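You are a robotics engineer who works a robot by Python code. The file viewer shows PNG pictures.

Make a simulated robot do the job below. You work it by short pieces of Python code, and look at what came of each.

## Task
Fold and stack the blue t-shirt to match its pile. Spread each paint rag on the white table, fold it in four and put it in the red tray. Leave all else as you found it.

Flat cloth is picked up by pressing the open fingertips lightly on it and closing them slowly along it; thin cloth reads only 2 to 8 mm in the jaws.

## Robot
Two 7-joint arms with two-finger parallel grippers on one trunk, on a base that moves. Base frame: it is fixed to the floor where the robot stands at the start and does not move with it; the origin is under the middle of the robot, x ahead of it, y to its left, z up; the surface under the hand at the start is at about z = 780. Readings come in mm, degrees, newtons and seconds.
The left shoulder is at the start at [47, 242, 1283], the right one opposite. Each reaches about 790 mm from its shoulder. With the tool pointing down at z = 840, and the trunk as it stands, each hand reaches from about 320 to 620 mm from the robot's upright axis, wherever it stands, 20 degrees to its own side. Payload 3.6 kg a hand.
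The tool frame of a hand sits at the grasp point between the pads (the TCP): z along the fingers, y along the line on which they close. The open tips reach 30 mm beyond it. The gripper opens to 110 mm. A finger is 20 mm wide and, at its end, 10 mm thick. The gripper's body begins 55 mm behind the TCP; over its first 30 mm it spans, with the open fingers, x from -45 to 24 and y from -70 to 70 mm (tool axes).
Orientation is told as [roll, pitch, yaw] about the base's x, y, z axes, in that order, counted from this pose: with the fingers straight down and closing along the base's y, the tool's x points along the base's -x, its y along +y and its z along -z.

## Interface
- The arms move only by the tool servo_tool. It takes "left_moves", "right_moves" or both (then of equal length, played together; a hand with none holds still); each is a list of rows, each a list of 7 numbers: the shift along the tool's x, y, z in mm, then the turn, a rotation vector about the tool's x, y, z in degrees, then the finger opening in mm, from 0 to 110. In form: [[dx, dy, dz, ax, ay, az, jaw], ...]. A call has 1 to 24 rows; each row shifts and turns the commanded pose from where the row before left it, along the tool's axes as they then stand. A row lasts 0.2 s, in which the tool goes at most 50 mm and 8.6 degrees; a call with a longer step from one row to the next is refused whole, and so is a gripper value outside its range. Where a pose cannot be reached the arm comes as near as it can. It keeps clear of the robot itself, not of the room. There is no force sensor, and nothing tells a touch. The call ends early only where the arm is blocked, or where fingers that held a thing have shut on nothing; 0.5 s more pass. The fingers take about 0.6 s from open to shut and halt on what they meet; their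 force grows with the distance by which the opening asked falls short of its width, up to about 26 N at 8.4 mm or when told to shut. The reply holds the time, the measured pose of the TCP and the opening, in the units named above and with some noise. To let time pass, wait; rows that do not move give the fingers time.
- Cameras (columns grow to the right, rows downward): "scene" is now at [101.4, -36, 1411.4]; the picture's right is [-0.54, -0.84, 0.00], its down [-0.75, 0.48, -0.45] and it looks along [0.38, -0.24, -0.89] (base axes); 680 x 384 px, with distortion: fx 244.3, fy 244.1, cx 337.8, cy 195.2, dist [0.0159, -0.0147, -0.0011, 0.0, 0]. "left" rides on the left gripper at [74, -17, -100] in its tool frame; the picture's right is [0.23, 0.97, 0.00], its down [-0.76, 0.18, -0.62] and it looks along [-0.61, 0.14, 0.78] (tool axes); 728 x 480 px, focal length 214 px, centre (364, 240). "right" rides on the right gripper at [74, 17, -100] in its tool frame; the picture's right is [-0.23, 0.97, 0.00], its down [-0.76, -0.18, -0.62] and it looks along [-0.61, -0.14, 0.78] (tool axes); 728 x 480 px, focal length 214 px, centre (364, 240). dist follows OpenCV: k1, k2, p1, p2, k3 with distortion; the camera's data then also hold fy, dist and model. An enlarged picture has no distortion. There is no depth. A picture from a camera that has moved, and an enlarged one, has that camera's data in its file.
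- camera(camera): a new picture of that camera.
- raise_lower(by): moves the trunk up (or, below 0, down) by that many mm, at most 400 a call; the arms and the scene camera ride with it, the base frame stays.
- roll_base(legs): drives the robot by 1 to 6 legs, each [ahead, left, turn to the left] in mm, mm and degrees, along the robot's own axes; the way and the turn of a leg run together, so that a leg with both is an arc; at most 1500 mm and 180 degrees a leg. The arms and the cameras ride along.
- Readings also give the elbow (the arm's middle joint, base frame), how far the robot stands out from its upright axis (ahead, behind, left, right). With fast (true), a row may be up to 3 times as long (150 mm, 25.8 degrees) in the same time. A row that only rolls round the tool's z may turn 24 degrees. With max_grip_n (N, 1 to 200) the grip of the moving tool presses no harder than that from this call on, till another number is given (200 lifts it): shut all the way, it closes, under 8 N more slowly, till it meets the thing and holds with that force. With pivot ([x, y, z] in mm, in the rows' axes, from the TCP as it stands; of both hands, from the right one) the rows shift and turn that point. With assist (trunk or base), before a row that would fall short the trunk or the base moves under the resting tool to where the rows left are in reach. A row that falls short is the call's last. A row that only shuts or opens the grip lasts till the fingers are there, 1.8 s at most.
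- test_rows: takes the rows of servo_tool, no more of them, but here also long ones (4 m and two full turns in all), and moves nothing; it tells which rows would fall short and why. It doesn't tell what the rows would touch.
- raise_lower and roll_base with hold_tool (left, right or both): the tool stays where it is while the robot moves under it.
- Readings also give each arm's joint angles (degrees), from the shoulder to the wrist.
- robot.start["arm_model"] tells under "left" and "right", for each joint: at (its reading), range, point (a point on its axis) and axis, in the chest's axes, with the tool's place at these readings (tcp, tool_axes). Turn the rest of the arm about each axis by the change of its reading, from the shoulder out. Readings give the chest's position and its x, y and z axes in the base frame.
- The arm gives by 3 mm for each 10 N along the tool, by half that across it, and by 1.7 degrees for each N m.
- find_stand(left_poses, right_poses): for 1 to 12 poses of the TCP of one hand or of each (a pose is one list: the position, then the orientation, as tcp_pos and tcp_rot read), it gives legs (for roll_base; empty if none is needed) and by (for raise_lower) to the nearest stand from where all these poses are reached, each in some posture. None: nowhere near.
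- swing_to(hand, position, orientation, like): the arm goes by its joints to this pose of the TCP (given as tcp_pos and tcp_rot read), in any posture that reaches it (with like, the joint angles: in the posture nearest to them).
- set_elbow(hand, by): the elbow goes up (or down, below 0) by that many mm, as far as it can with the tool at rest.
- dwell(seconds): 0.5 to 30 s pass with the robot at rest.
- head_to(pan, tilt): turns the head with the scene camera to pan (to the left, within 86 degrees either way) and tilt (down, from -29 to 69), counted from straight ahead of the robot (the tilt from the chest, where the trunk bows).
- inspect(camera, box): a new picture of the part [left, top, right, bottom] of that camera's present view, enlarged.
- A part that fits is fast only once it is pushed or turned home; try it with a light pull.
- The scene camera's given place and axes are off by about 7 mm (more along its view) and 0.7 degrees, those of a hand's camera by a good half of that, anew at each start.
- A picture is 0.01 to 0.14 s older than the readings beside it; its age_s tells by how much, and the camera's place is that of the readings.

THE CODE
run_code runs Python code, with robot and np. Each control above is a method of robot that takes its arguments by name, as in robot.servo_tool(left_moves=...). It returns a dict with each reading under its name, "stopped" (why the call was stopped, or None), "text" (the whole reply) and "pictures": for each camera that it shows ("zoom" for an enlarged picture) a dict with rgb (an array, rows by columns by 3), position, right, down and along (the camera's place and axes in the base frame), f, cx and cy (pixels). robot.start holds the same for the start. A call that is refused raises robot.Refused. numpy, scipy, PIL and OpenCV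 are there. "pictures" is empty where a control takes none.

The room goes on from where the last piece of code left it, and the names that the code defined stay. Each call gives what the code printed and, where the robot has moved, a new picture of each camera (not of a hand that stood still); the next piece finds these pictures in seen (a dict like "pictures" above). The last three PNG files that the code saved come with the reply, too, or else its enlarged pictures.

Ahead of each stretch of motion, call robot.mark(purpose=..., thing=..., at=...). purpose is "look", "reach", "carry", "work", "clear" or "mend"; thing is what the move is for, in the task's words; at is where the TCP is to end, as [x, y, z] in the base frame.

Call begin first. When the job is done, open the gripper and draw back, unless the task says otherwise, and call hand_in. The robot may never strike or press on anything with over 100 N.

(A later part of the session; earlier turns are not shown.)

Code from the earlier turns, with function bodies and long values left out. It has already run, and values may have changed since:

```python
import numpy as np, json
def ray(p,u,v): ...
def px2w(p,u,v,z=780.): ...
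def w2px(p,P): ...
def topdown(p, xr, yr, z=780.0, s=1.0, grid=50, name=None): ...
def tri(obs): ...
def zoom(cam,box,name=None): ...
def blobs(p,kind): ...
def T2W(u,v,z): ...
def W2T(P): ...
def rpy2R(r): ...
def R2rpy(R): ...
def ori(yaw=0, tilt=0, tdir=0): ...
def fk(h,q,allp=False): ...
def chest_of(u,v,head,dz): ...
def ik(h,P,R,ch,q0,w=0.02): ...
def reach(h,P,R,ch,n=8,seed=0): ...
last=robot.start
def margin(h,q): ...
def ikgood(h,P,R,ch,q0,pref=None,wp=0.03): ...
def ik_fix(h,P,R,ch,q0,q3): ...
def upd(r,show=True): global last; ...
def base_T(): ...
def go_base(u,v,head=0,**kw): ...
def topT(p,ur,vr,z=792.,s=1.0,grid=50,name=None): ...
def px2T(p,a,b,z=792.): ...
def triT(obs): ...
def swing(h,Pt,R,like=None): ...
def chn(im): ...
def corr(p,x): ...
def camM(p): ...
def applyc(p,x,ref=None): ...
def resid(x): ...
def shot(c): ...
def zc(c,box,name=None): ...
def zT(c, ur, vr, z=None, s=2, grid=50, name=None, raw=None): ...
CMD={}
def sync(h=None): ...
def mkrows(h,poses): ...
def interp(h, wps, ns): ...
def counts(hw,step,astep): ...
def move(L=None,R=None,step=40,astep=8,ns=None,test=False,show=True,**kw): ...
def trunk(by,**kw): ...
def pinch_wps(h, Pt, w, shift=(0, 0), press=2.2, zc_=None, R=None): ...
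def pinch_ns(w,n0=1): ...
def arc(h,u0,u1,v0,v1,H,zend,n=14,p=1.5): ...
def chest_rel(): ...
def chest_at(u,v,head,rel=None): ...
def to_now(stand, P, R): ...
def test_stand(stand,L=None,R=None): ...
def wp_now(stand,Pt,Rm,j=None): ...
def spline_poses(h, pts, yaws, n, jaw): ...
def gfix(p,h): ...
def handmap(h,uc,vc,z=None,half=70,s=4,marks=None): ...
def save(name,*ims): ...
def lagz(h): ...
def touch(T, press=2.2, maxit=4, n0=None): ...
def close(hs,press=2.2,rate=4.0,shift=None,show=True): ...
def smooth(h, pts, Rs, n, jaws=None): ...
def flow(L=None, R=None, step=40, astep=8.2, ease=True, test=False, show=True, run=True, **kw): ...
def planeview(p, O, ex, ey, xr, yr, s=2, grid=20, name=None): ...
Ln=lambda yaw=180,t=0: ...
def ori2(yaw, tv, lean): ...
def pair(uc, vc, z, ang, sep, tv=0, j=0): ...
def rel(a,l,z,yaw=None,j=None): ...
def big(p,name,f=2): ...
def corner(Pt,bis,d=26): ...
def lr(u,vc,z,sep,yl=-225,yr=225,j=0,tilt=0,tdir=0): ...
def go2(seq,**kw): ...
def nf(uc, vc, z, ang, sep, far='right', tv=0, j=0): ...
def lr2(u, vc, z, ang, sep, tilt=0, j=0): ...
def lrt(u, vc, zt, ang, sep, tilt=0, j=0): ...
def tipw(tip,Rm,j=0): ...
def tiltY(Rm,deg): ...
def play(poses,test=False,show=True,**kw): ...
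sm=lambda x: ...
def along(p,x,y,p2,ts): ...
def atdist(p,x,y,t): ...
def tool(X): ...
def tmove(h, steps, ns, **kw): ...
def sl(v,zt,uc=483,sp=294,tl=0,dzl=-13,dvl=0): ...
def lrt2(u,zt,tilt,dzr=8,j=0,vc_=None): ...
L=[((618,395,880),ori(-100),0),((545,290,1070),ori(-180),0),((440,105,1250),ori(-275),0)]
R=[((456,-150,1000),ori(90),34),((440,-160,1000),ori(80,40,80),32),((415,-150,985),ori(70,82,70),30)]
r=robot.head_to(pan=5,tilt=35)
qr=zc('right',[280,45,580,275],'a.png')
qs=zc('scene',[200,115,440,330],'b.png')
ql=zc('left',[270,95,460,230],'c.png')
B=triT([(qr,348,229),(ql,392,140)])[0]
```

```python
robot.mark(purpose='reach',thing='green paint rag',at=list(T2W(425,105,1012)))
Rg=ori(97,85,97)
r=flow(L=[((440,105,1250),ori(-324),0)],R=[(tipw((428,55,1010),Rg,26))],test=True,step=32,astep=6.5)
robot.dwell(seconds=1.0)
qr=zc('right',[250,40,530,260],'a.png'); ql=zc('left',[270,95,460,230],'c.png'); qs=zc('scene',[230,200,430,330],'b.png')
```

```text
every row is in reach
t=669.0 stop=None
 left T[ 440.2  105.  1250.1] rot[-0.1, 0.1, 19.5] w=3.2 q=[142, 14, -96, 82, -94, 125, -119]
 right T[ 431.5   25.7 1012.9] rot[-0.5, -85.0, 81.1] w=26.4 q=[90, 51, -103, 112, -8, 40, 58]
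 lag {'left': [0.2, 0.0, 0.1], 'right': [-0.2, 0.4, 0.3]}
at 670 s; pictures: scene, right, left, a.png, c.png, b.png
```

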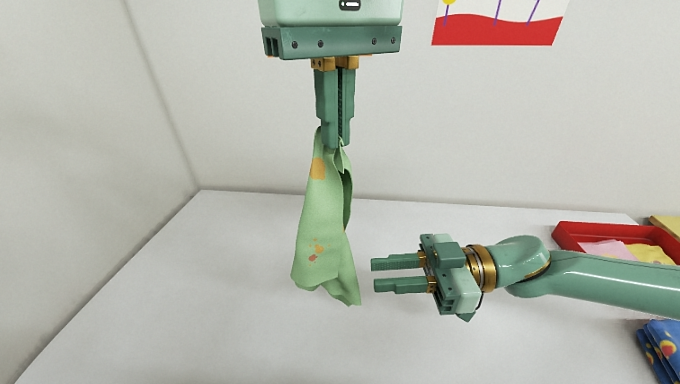

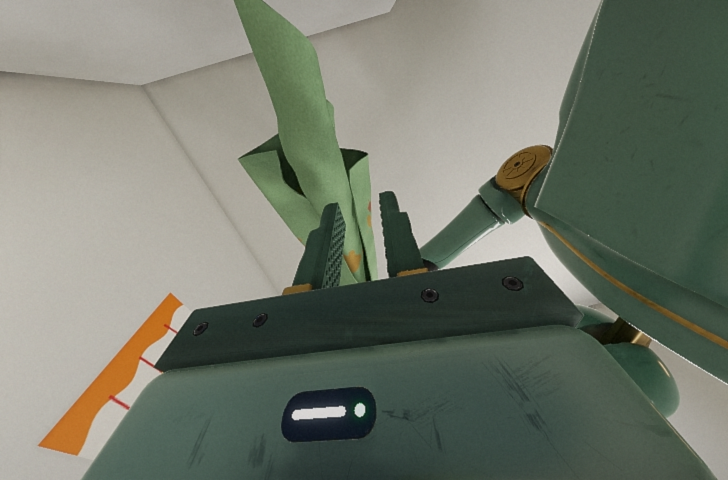

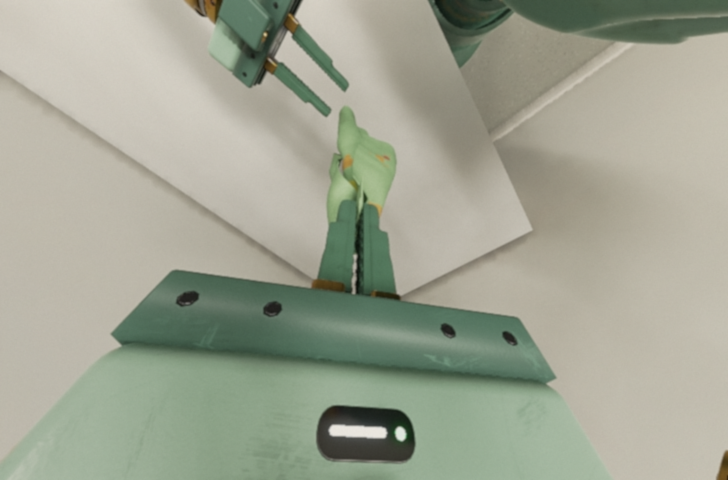

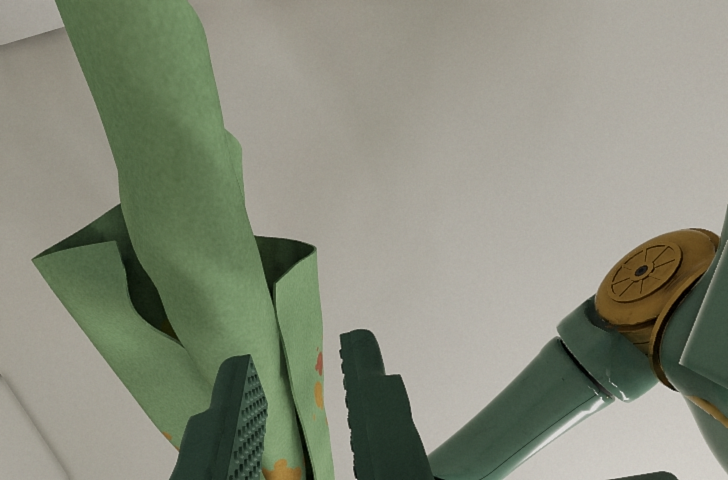

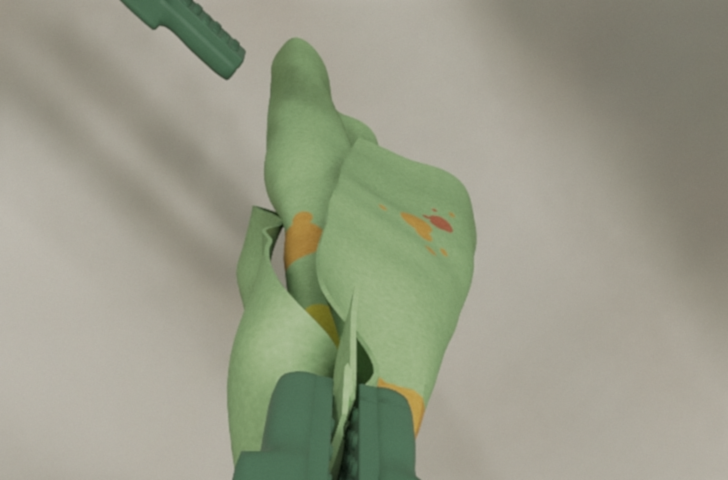

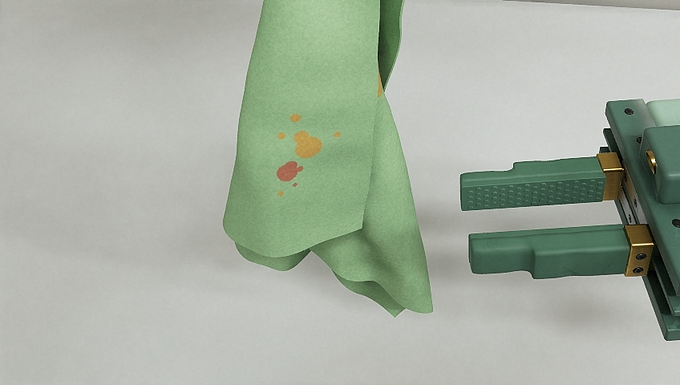

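```python
print('B',triT([(qr,276,283),(ql,359,138),(qs,362,228)]))
print('red',triT([(qr,319,361),(ql,441,224),(qs,287,171)]))
print('or',triT([(qr,319,394),(ql,417,226),(qs,307,145)]))
print('orange on mid fold',triT([(qr,283,462),(ql,305,213)]))
print('D',triT([(qr,115,242),(ql,272,214)]), triT([(qr,32,259),(ql,253,207)]))
print('C',w2px(qr,np.array([T2W(423,112,997)])))
for h in ('right',):
    P,Rm,j=CMD[h]
    for y in (-13,13):
        X=P+Rm@np.array([0,y,30]); print(W2T(X).round(1),w2px(qr,X[None]),w2px(qs,X[None]),w2px(ql,X[None]))
q4=zc('right',[315,115,405,215],'a.png'); q5=zc('left',[325,95,400,185],'b.png')
```

```text
B (array([435.6, 103.4, 995.7]), array([2.6, 0.5, 3. ]))
red (array([ 425.4,  138.9, 1048.5]), array([2.9, 1.3, 3.8]))
or (array([ 430.4,  129.5, 1062.4]), array([3.5, 0.8, 4. ]))
orange on mid fold (array([ 453.8,   97.4, 1072.7]), array([1., 1.]))
D (array([489.8, 106.4, 965.6]), array([3.2, 3.2])) (array([505.3,  95.2, 960.2]), array([6.6, 6.6]))
C (array([301.90526358]), array([278.2575968]))
[ 440.9   56.6 1010. ] (array([275.40560069]), array([373.25570015])) (array([450.14749083]), array([215.75782259])) (array([267.74752785]), array([56.30061998]))
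[ 415.1   53.4 1010. ] (array([354.29547179]), array([355.72991506])) (array([456.24856087]), array([259.48434713])) (array([311.46489162]), array([-4.83585942]))
at 670 s; pictures: a.png, b.png
```

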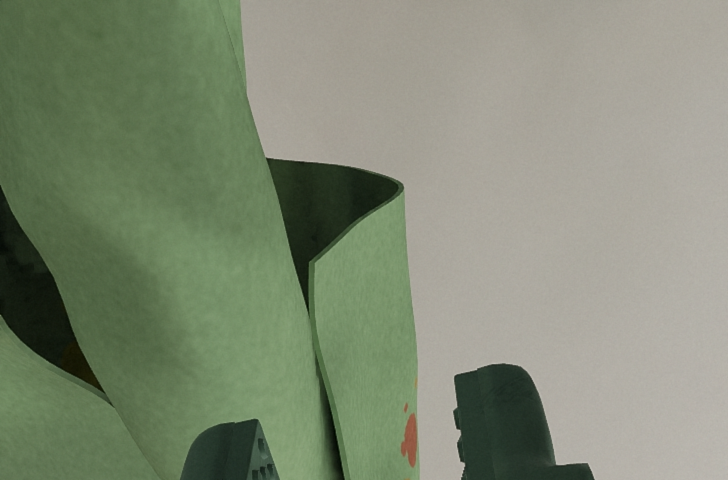

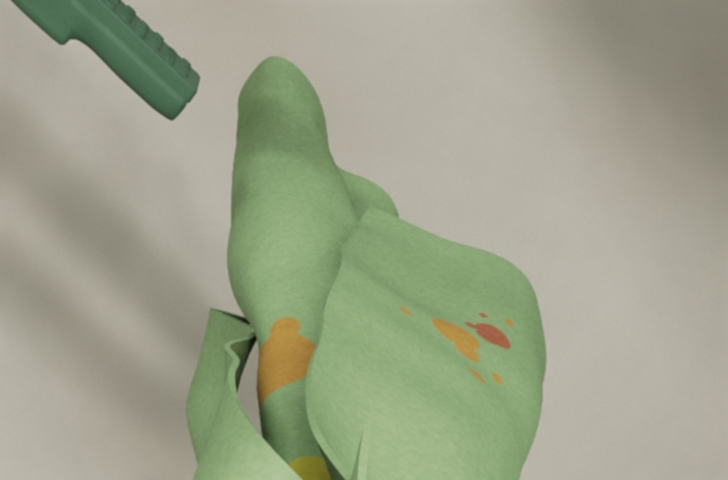

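```python
q6=zc('right',[300,190,420,290],'a.png'); q7=zc('scene',[270,120,400,250],'b.png')
print('fold',triT([(qr,316,248),(qs,255,256),(ql,463,182)]))
def epi(pa,pts,pb,curve):
    c=np.array(curve,float); cs=np.concatenate([np.linspace(c[i],c[i+1],25) for i in range(len(c)-1)])
    for x,y in pts:
        res=[triT([(pa,x,y),(pb,a,b)]) for a,b in cs]; k=int(np.argmin([r[1].sum() for r in res])); print((x,y),cs[k].round(),res[k])
epi(q4,[(311,262),(330,243),(350,226),(385,205),(403,187)],qs,[(362,228),(330,238),(300,250),(275,258),(255,256),(235,244),(225,230)])
print('back hem')
epi(q4,[(385,173),(330,163),(268,158)],qs,[(275,258),(312,250),(330,270),(345,280),(385,287)])
for x,y in [(385,173),(330,163),(268,158)]: print([atdist(q4,x,y,t) for t in (200,220,240,260)])
```

```text
fold (array([412.9, 151.5, 996.1]), array([1.8, 6. , 5.4]))
(311, 262) [343. 234.] (array([434.3, 112.9, 996. ]), array([0.1, 0.1]))
(330, 243) [325. 240.] (array([429.9, 122.1, 995.7]), array([0., 0.]))
(350, 226) [225. 231.] (array([ 424.1,  173.9, 1005. ]), array([0., 0.]))
(385, 205) [277. 257.] (array([416.5, 145.4, 996.6]), array([0., 0.]))
(403, 187) [268. 257.] (array([413.5, 150.2, 996.3]), array([2.3, 2.3]))
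back hem
(385, 173) [338. 275.] (array([417.1, 114.1, 984.7]), array([0., 0.]))
(330, 163) [286. 256.] (array([425.6, 143.4, 985.2]), array([0., 0.]))
(268, 158) [312. 250.] (array([436.2, 130.9, 978.6]), array([1.2, 1.2]))
[array([417.2, 112.6, 984.4]), array([415.8, 132.2, 988. ]), array([414.5, 151.9, 991.6]), array([413.1, 171.5, 995.2])]
[array([426.3, 113.7, 980.4]), array([425.8, 133.4, 983.6]), array([425.4, 153.2, 986.8]), array([424.9, 172.9, 990. ])]
[array([436.7, 114.2, 976.9]), array([437.3, 134. , 979.7]), array([437.9, 153.8, 982.6]), array([438.5, 173.6, 985.4])]
at 670 s; pictures: a.png, b.png
```

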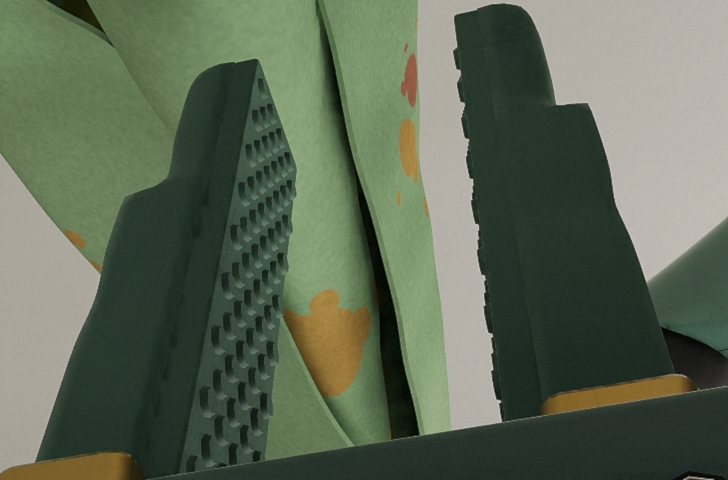

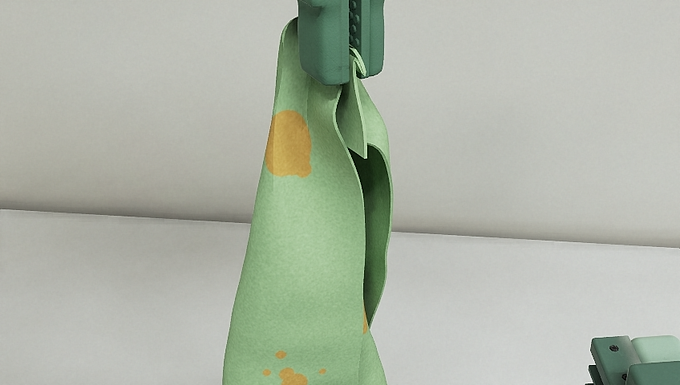

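```python
Rg=ori(104,85,104)
r=move(R=[tipw((412,92,1009),Rg,24),tipw((420,98,1009),Rg,24),tipw((436,99,1009),Rg,24)],ns=[2,1,2],test=False)
qr=zc('right',[290,120,430,260],'a.png'); ql=zc('left',[290,85,420,200],'c.png'); qs=zc('scene',[270,220,410,320],'b.png')
```

```text
t=671.8 stop=None
 left T[ 440.4  105.2 1250. ] rot[-0.1, 0.1, 19.6] w=3.2 q=[142, 14, -96, 82, -94, 125, -119]
 right T[ 443.7   70.3 1012.1] rot[0.3, -85.0, 87.2] w=23.6 q=[91, 40, -103, 102, -11, 46, 58]
 lag {'right': [0.5, 0.3, 0.5]}
at 673 s; pictures: scene, right, a.png, c.png, b.png
```

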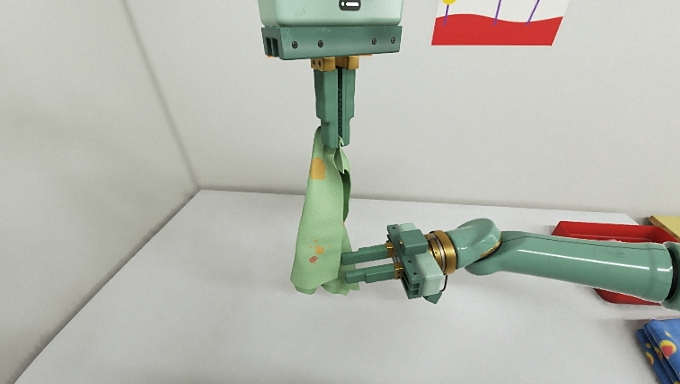

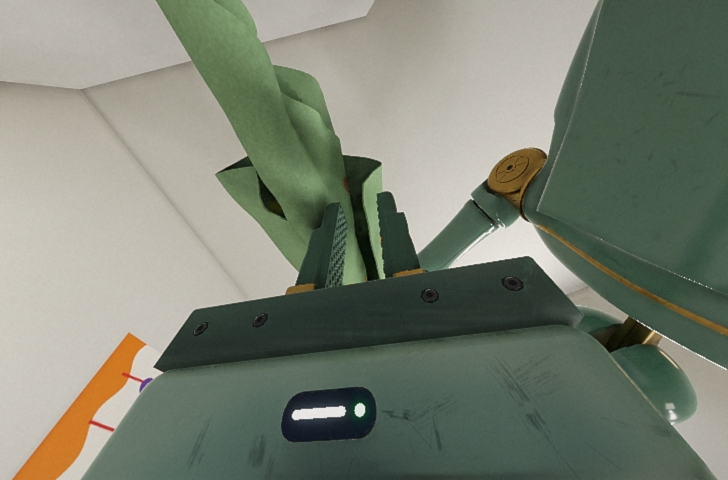

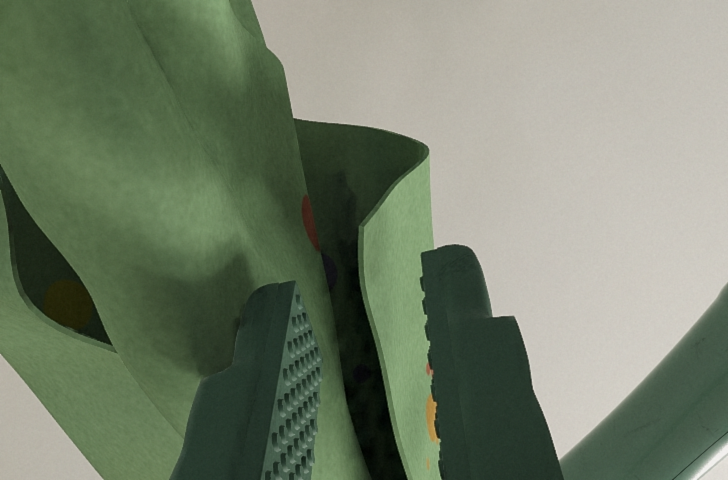

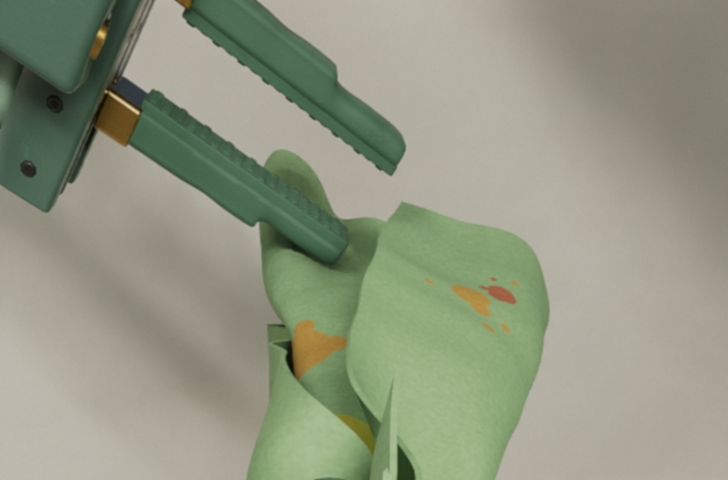

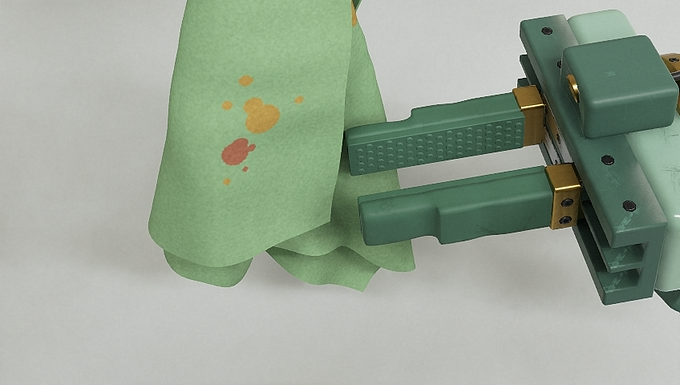

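```python
r=tmove('right',[(0,3,34,24)],[3])
qr=zc('right',[290,120,430,260],'a.png'); ql=zc('left',[290,85,420,200],'c.png'); qs=zc('scene',[270,220,410,320],'b.png')
```

```text
t=673.9 stop=None
 left T[ 440.3  105.4 1250. ] rot[-0.1, 0.1, 19.5] w=3.2 q=[142, 14, -96, 82, -94, 125, -119]
 right T[ 432.6  102.8 1008.5] rot[0.0, -85.0, 87.5] w=23.6 q=[90, 36, -102, 103, -9, 40, 60]
 lag {'right': [0.5, 0.7, -0.2]}
at 675 s; pictures: scene, right, a.png, c.png, b.png
```

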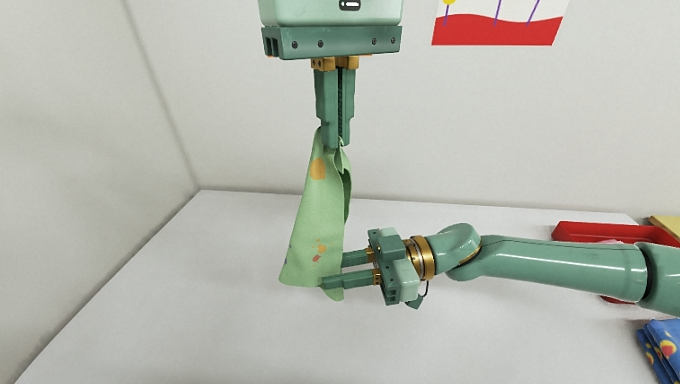

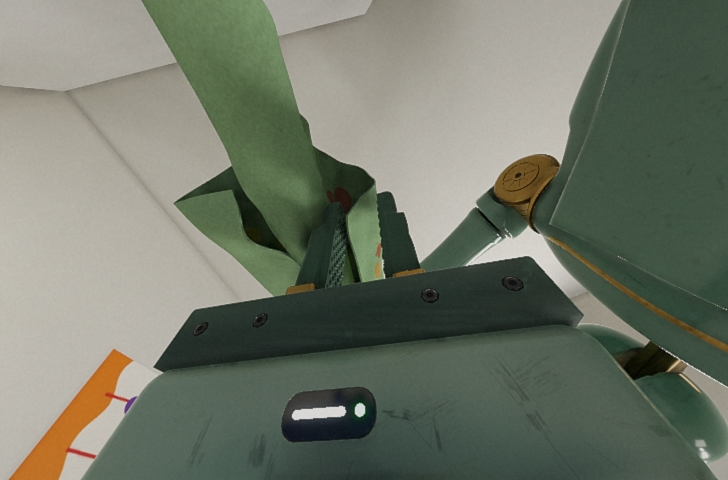

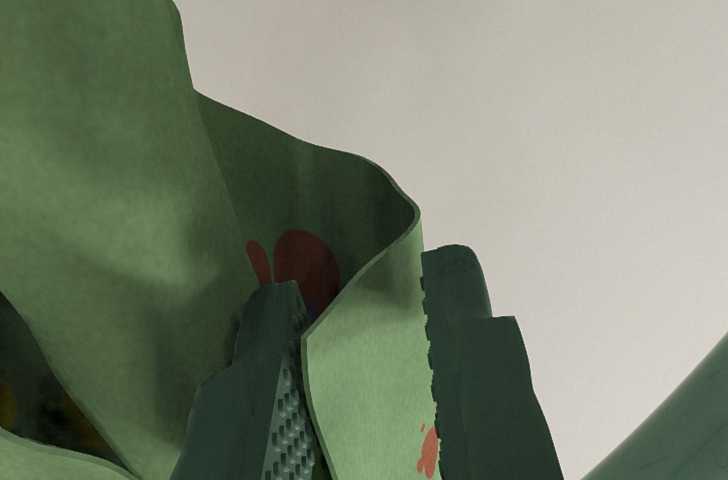

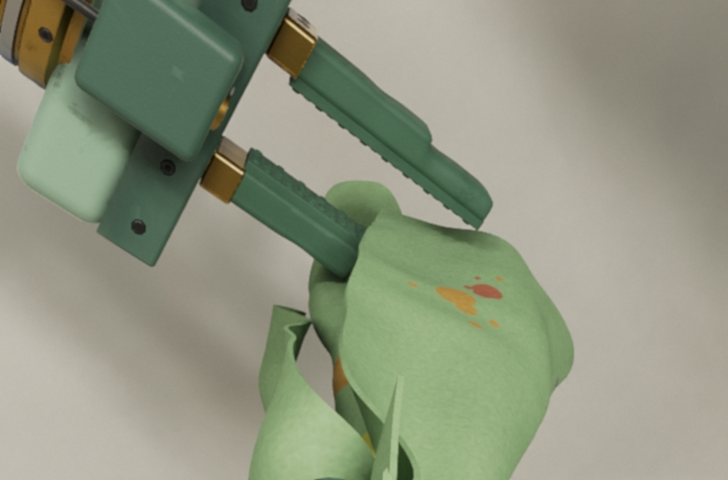

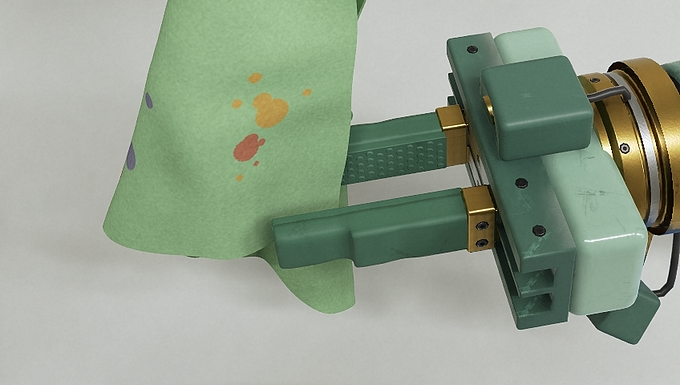

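```python
r=tmove('right',[(0,0,0,0)],[1])
qr=zc('right',[290,120,430,260],'a.png'); qs=zc('scene',[270,220,410,320],'b.png')
```

```text
t=675.2 stop=None
 left T[ 440.3  105.2 1250. ] rot[-0.1, 0.1, 19.6] w=3.2 q=[142, 14, -96, 82, -94, 125, -119]
 right T[ 432.1  102.3 1009.1] rot[0.2, -85.0, 87.3] w=1.9 q=[90, 36, -102, 103, -9, 40, 60]
 lag {'right': [0.0, 0.2, 0.4]}
at 677 s; pictures: scene, right, a.png, b.png
```

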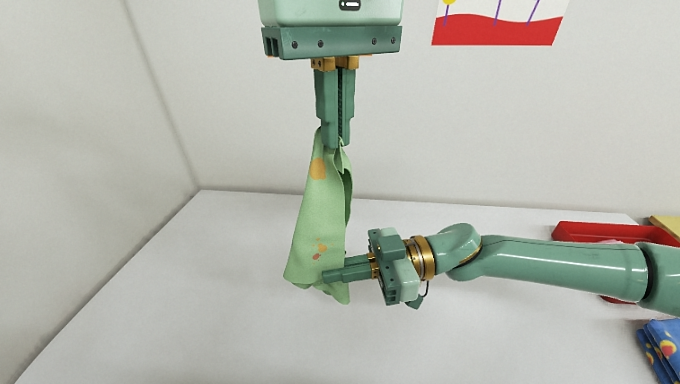

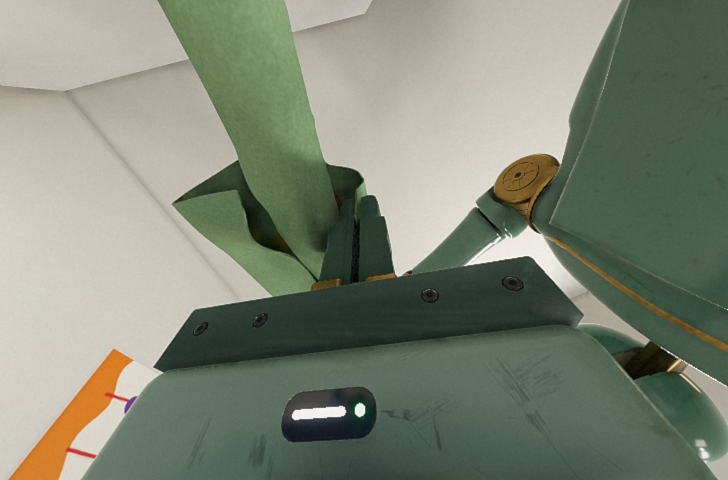

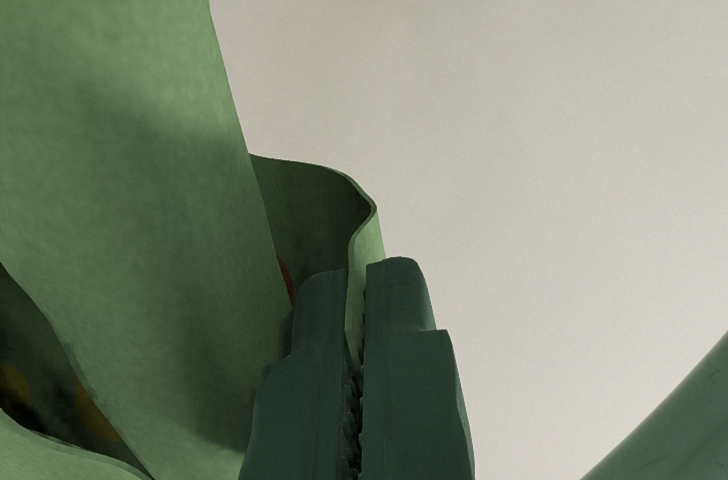

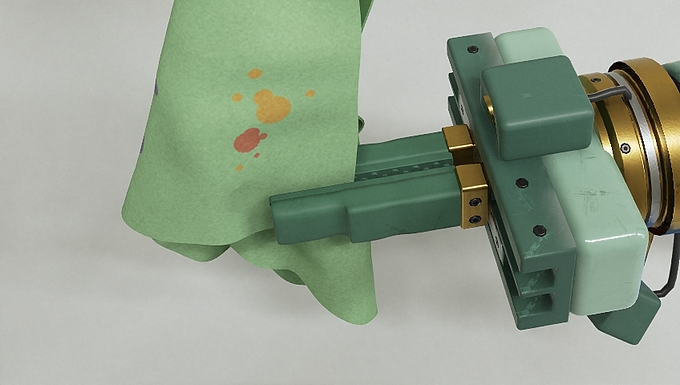

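```python
robot.mark(purpose='work',thing='green paint rag',at=list(T2W(335,-100,1145)))
L=[];R=[]
for s in (0.2,0.4,0.6,0.8,1.0):
    lt=np.array([440,105,1220])*(1-s)+np.array([335,116,1130])*s
    yl=-324+144*s
    L.append(tipw(lt,ori(yl,10*s,90),0))
    ph=np.radians(-3.5+90.5*s); rr=213+3*s
    pad=lt+np.array([-12*(1-s),-rr*np.sin(ph),-rr*np.cos(ph)])
    hd=104-14*s; Rm=ori(hd,85-78*s,hd)
    R.append((tuple(pad-15*W2T(Rm[:,2])),Rm,0))
r=flow(L,R,test=True,step=32,astep=7)
robot.dwell(seconds=0.8)
ql=zc('left',[230,110,500,290],'c.png'); qs=zc('scene',[200,130,580,384],'b.png')
```

```text
every row is in reach
t=681.9 stop=None
 left T[ 335.8  109.9 1160.1] rot[-9.5, 0.1, 163.6] w=3.4 q=[133, 16, -86, 112, -97, 123, 54]
 right T[ 336.5 -100.7 1133.4] rot[-0.2, -6.9, 73.5] w=1.9 q=[161, 47, -122, 132, -72, 86, 134]
 lag {'left': [0.8, -0.9, 0.6], 'right': [1.5, 0.9, -0.2]}
at 683 s; pictures: scene, right, left, c.png, b.png
```

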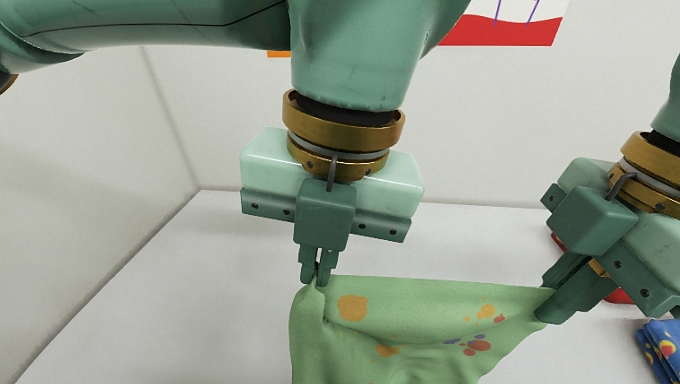

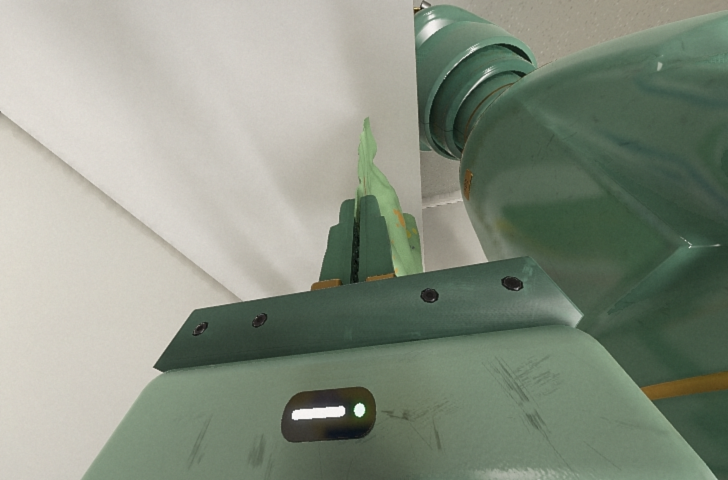

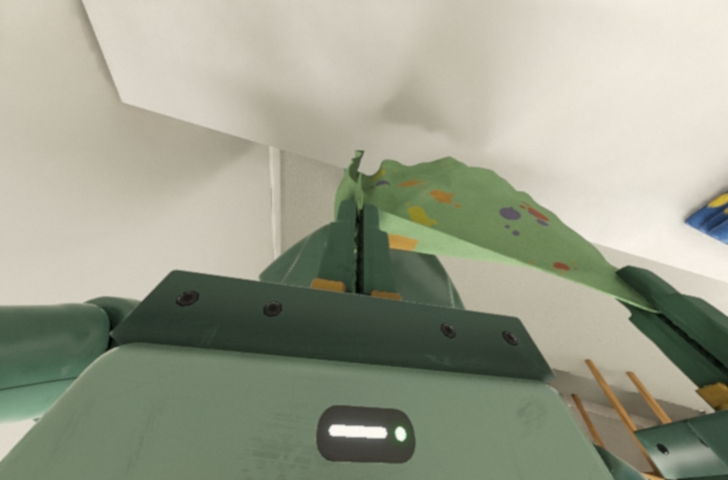

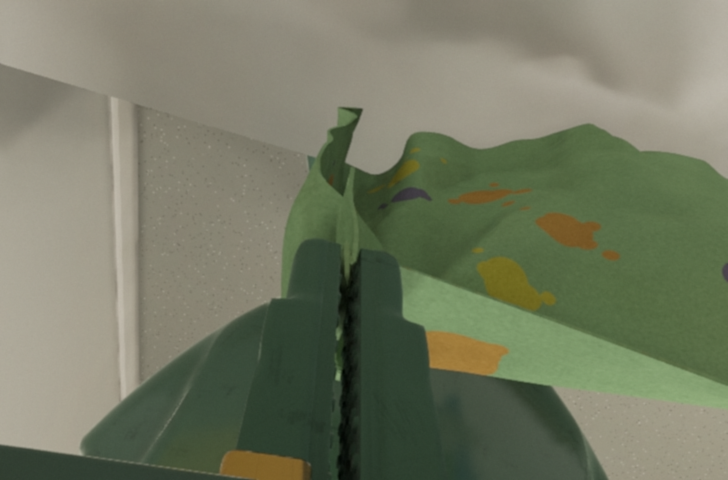

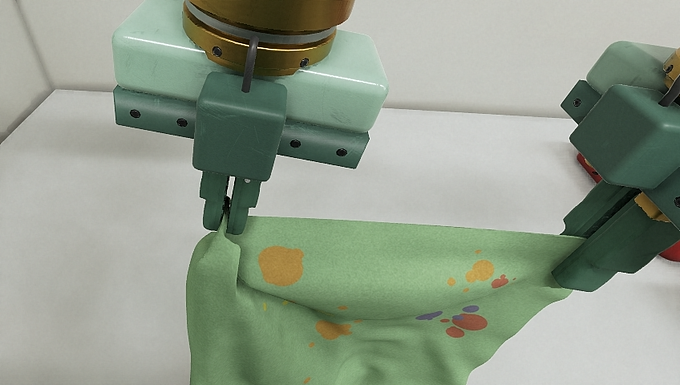

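```python
r=robot.head_to(pan=-3,tilt=58); upd(r)
qs=zc('scene',[230,130,540,340],'b.png')
print('D',triT([(ql,361,108),(qs,250,350)]))
```

```text
t=684.1 stop=None
 left T[ 335.7  109.8 1160.1] rot[-9.5, 0.1, 163.6] w=3.4 q=[133, 16, -86, 112, -97, 123, 54]
 right T[ 336.5 -100.9 1133.4] rot[-0.2, -6.9, 73.5] w=1.9 q=[161, 47, -122, 132, -72, 86, 134]
D (array([237.8, 120.2, 646.5]), array([50.2, 50.2]))
at 684 s; pictures: scene, b.png
```

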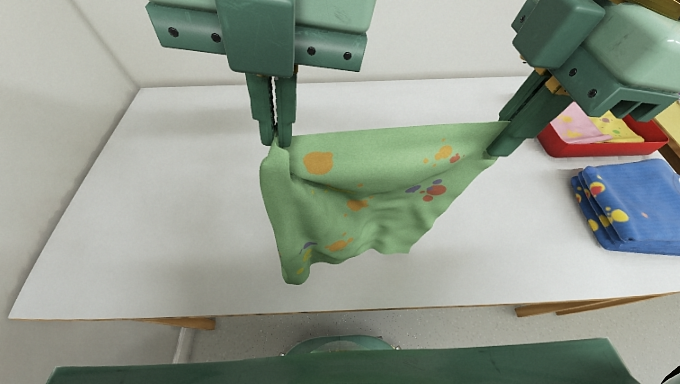

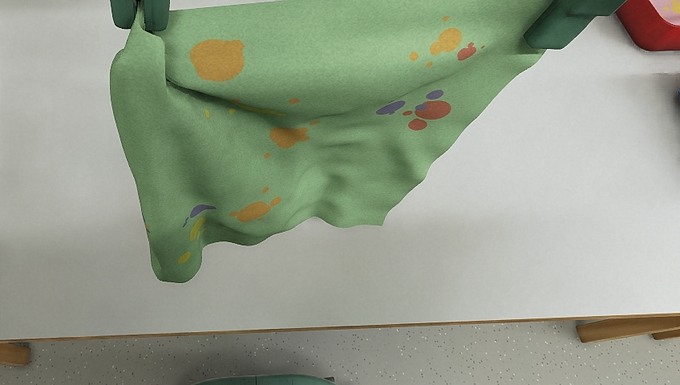

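```python
ql=zc('left',[300,125,480,225],'c.png'); qr=zc('right',[300,100,460,280],'a.png')
for z in (800,820,840): print(z,'D',px2T(shot('left'),363.5,150.5,z),'flute',px2T(qs,178,281,z),'C',px2T(qs,383,225,z))
print('C',triT([(qs,383,225),(shot('right'),368,117)]))
```

```text
800 D [289.7 154.1 800. ] flute [282.  143.4 800. ] C [332.9 -86.1 800. ]
820 D [294.9 152.  820. ] flute [277.6 140.1 820. ] C [326.4 -80.2 820. ]
840 D [300.2 149.9 840. ] flute [273.2 136.7 840. ] C [320.  -74.2 840. ]
C (array([325.2, -76.9, 828.5]), array([1.7, 1.7]))
at 684 s; pictures: c.png, a.png
```

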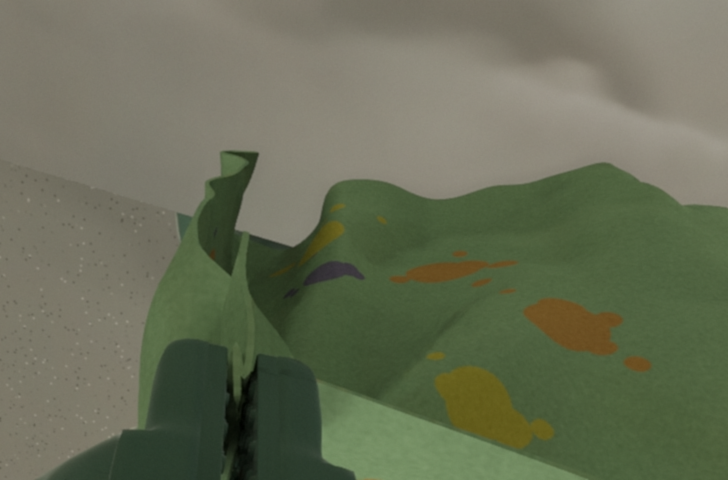

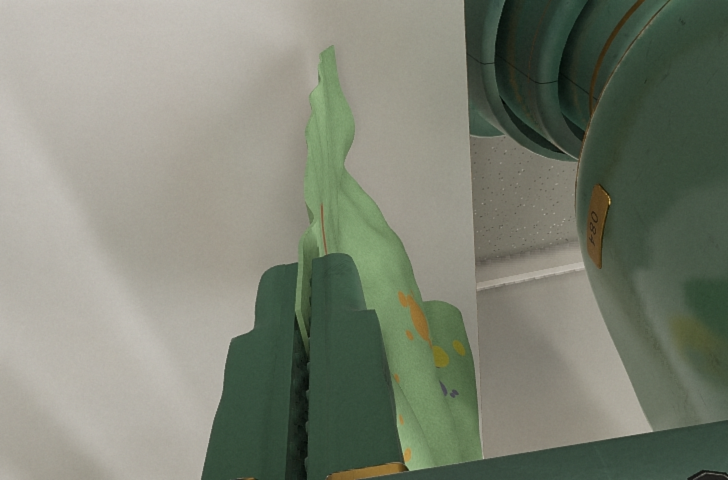

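```python
robot.mark(purpose='work',thing='green paint rag',at=list(T2W(620,-140,823)))
def gl(u,v,zl,zr,yl,sp,tl=10,dur=0): return [tipw((u,v,zl),ori(yl,tl,90),0),tipw((u+dur,v-sp,zr),ori(90,5,90),0)]
seq=[gl(342,116,1090,1066,-160,207),gl(395,92,1025,1003,-148,204),gl(478,66,942,922,-145,203,dur=-3)]
r=go2(seq,test=True,step=30)
ql=zc('left',[230,110,560,330],'c.png'); qs=zc('scene',[230,100,540,310],'b.png')
```

```text
every row is in reach
t=687.0 stop=None
 left T[478.9  60.7 972.3] rot[-8.4, 5.9, -162.3] w=3.4 q=[111, 3, -104, 85, -114, 106, 80]
 right T[ 476.3 -139.7  951. ] rot[-0.1, -5.1, 73.8] w=1.9 q=[126, 44, -127, 112, -96, 73, 128]
 lag {'left': [0.9, -0.1, 0.8], 'right': [1.3, -0.1, -0.9]}
at 688 s; pictures: scene, right, left, c.png, b.png
```

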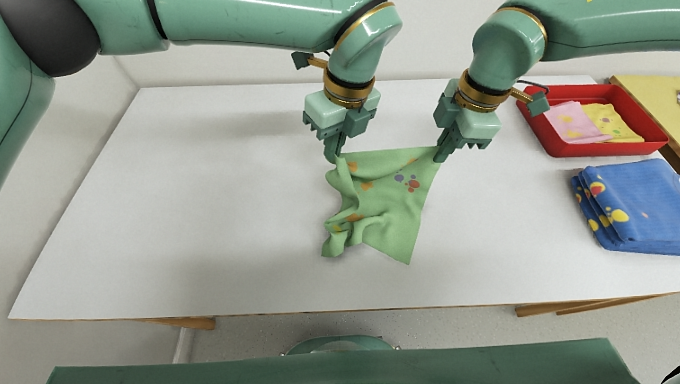

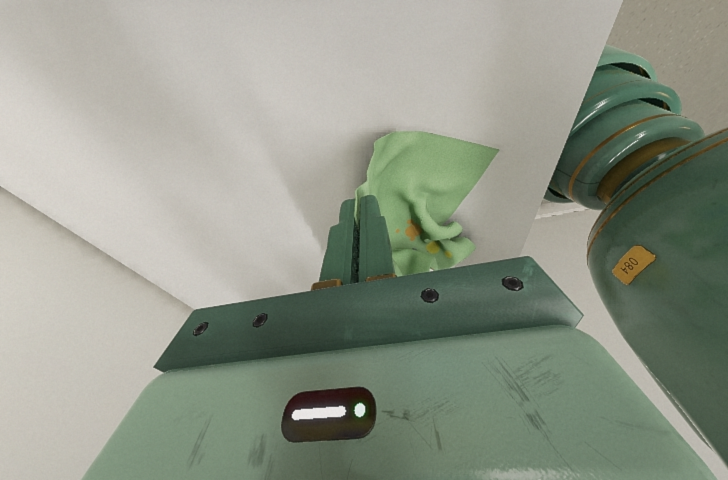

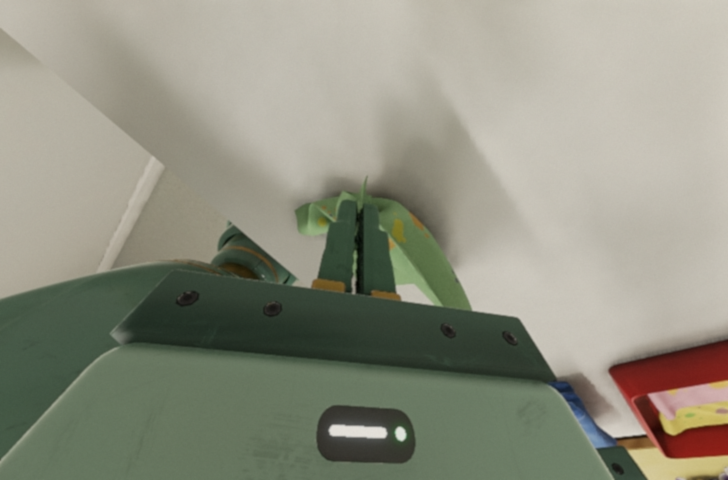

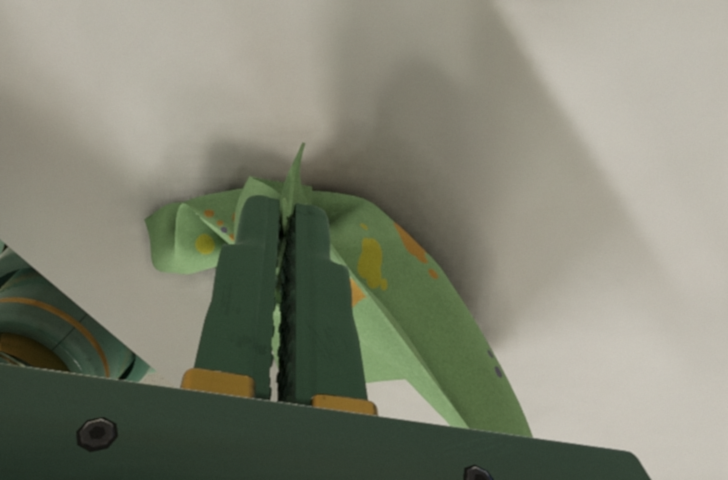

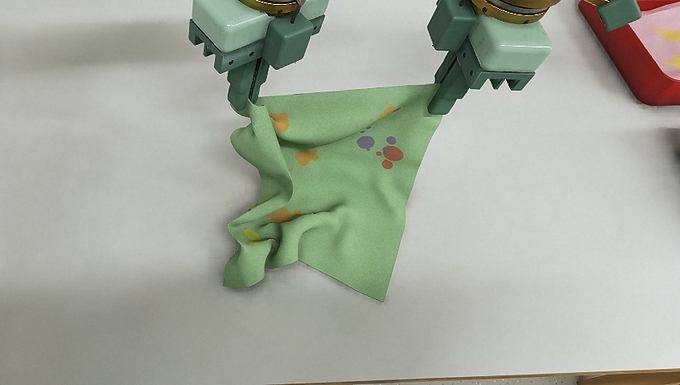

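```python
def gl2(pl,pr,yl,tl,td,tr=5): return [tipw(pl,ori(yl,tl,td),0),tipw(pr,ori(90,tr,70),0)]
seq=[gl2((566,52,866),(560,-150,850),-148,15,60),gl2((622,42,824),(612,-160,808),-155,18,50),gl2((650,30,794),(634,-171,792),-160,20,45)]
r=go2(seq,test=True,step=28)
ql=zc('left',[230,110,560,330],'c.png'); qs=zT('scene',(280,700),(-240,180),z=787,s=1.6,grid=50,name='a.png',raw='b.png')
```

```text
left hand would fall short: row 8, 9, 10 (row 8: joint 2 at its end (1 is at the shoulder); short by 7.0 mm and 1.0 degrees; the last pose is in reach with the trunk moved by -150.0 mm; with assist the robot looks for a place from which the rows are in reach)
at 688 s; pictures: scene, c.png, b.png, a.png
```

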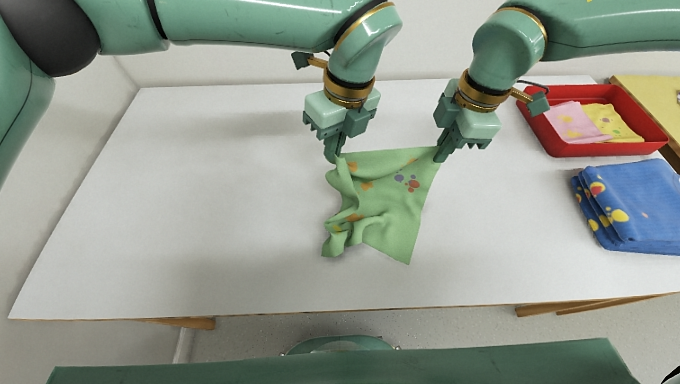

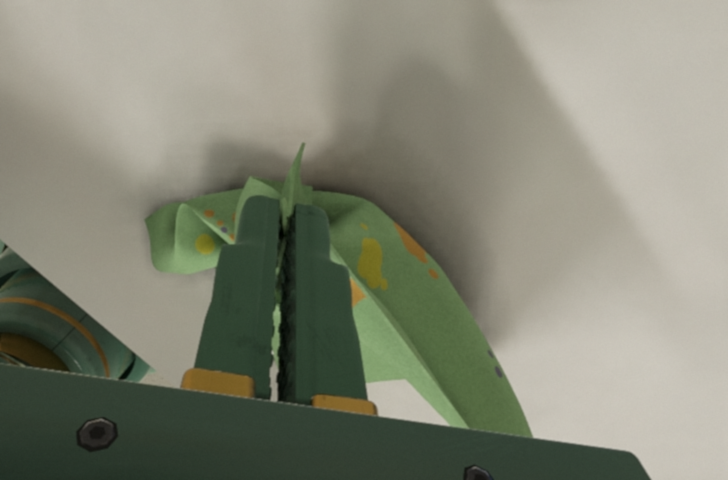

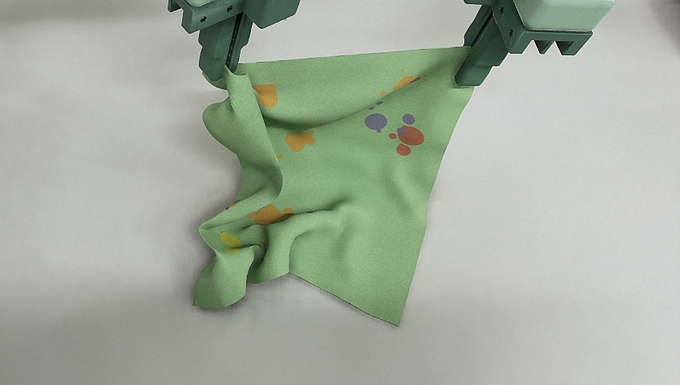

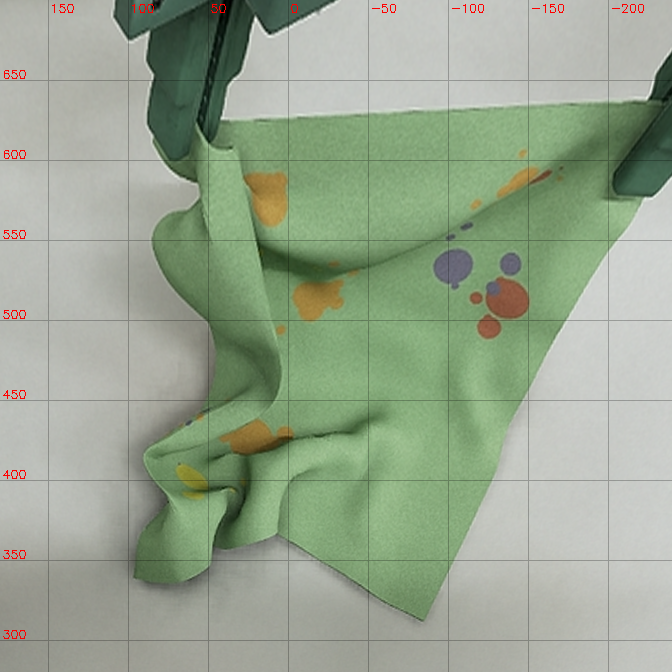

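```python
seq=[gl2((560,76,872),(554,-126,856),-148,15,60),gl2((618,84,826),(608,-118,810),-155,18,50),gl2((648,74,794),(632,-127,792),-160,20,40)]
r=go2(seq,test=True,step=28)
if r:
    ql=zc('left',[230,110,560,330],'c.png'); qs=zT('scene',(280,700),(-240,180),z=787,s=1.6,grid=50,name='a.png',raw='b.png')
```

```text
every row is in reach
t=690.2 stop=None
 left T[641.4  68.6 823. ] rot[-7.0, 18.7, -177.7] w=3.4 q=[87, -18, -115, 24, -120, 82, 46]
 right T[ 632.6 -128.6  822.1] rot[-1.6, -4.8, 73.6] w=1.9 q=[98, 21, -121, 56, -88, 69, 101]
 lag {'left': [1.3, 1.2, 0.8], 'right': [1.5, 0.8, 0.2]}
at 690 s; pictures: scene, right, left, c.png, b.png, a.png
```

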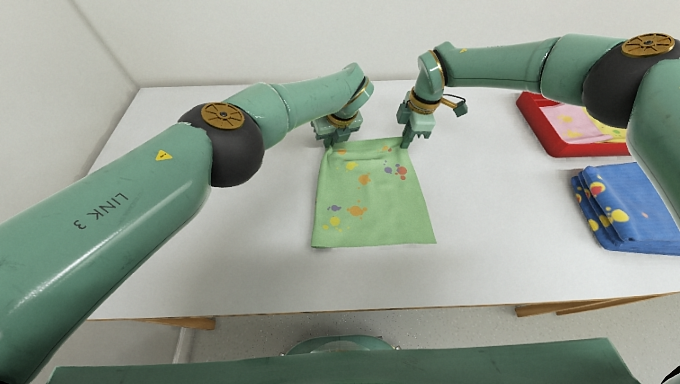

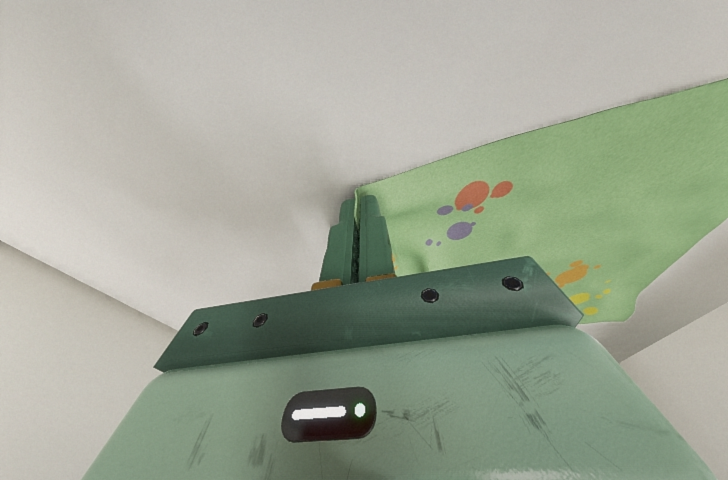

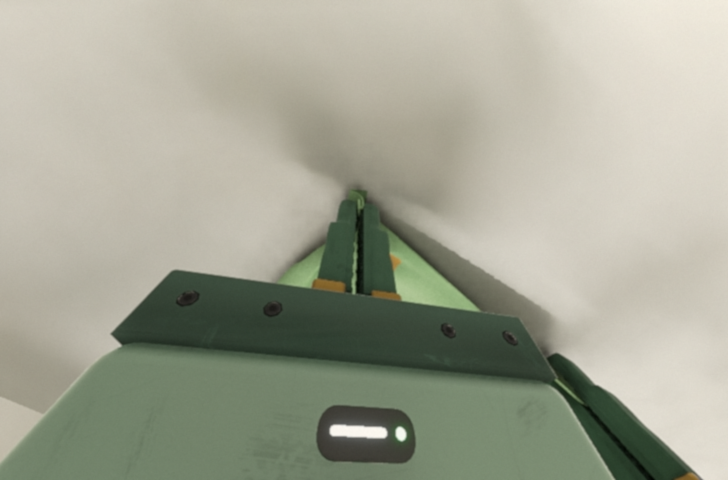

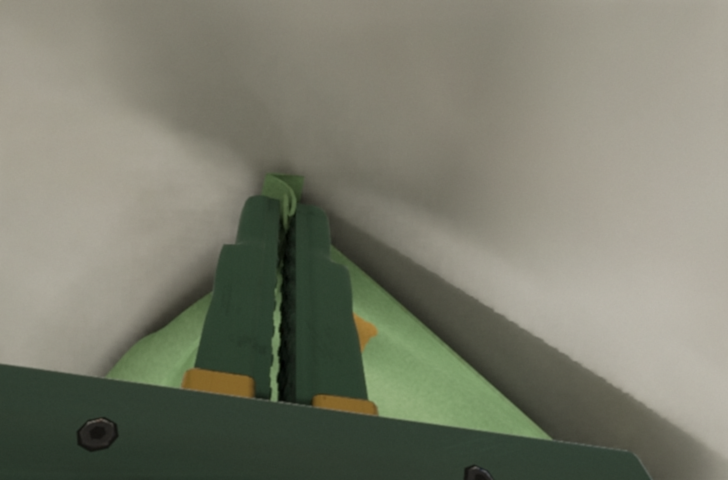

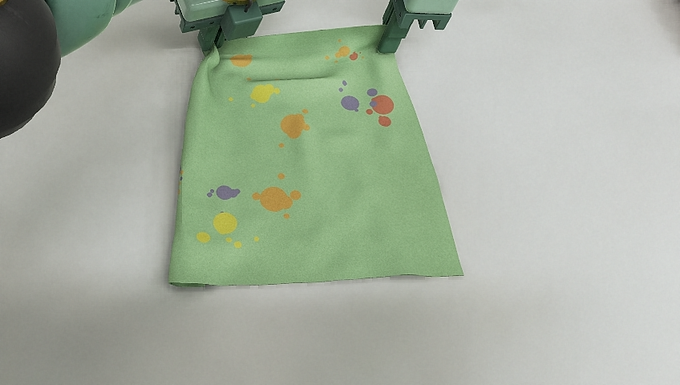

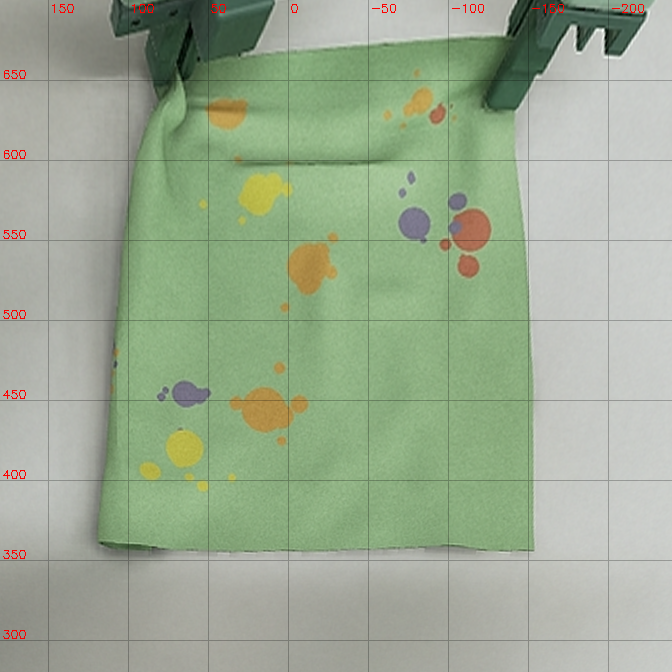

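```python
robot.mark(purpose='mend',thing='green paint rag',at=list(T2W(430,25,1250)))
r=tmove('left',[(0,0,0,22)],[1],show=False)
PR=tuple(W2T(CMD['right'][0]))
L=[((628,78,872),None,26),((545,200,965),ori(-120,25,-60),28),((420,290,985),ori(-72,82,-72),28)]
R=[((PR[0]-3,PR[1],PR[2]+12),None,0),((560,-85,1015),ori(95),0),((430,25,1250),ori(105),0)]
r=flow(L,R,test=True)
if r:
    r=robot.head_to(pan=0,tilt=38); upd(r); robot.dwell(seconds=0.8)
    print(W2T(np.array(last['left_elbow'])).round(),W2T(np.array(last['right_elbow'])).round())
    ql=zc('left',[160,30,500,280],'a.png'); qs=zc('scene',[250,100,490,330],'b.png'); qr=zc('right',[270,95,460,230],'c.png')
```

```text
every row is in reach
t=699.7 stop=None
 left T[420.9 290.8 985. ] rot[1.2, -81.8, -89.6] w=28.3 q=[42, 82, -58, 120, -16, 40, 58]
 right T[ 431.5   26.1 1250.6] rot[0.2, 0.0, 88.5] w=1.9 q=[152, 14, -109, 85, -77, 114, 101]
 lag {'left': [0.9, 0.8, -0.0], 'right': [1.5, 1.1, 0.6]}
t=701.2 stop=None
 left T[421.  290.4 985.2] rot[1.3, -81.8, -89.7] w=28.3 q=[42, 82, -58, 120, -16, 40, 58]
 right T[ 431.1   25.8 1249.9] rot[0.1, 0.0, 88.6] w=1.9 q=[152, 14, -109, 85, -77, 114, 101]
[ 134.  615. 1114.] [ 287. -223. 1402.]
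at 704 s; pictures: scene, right, left, a.png, b.png, c.png
```

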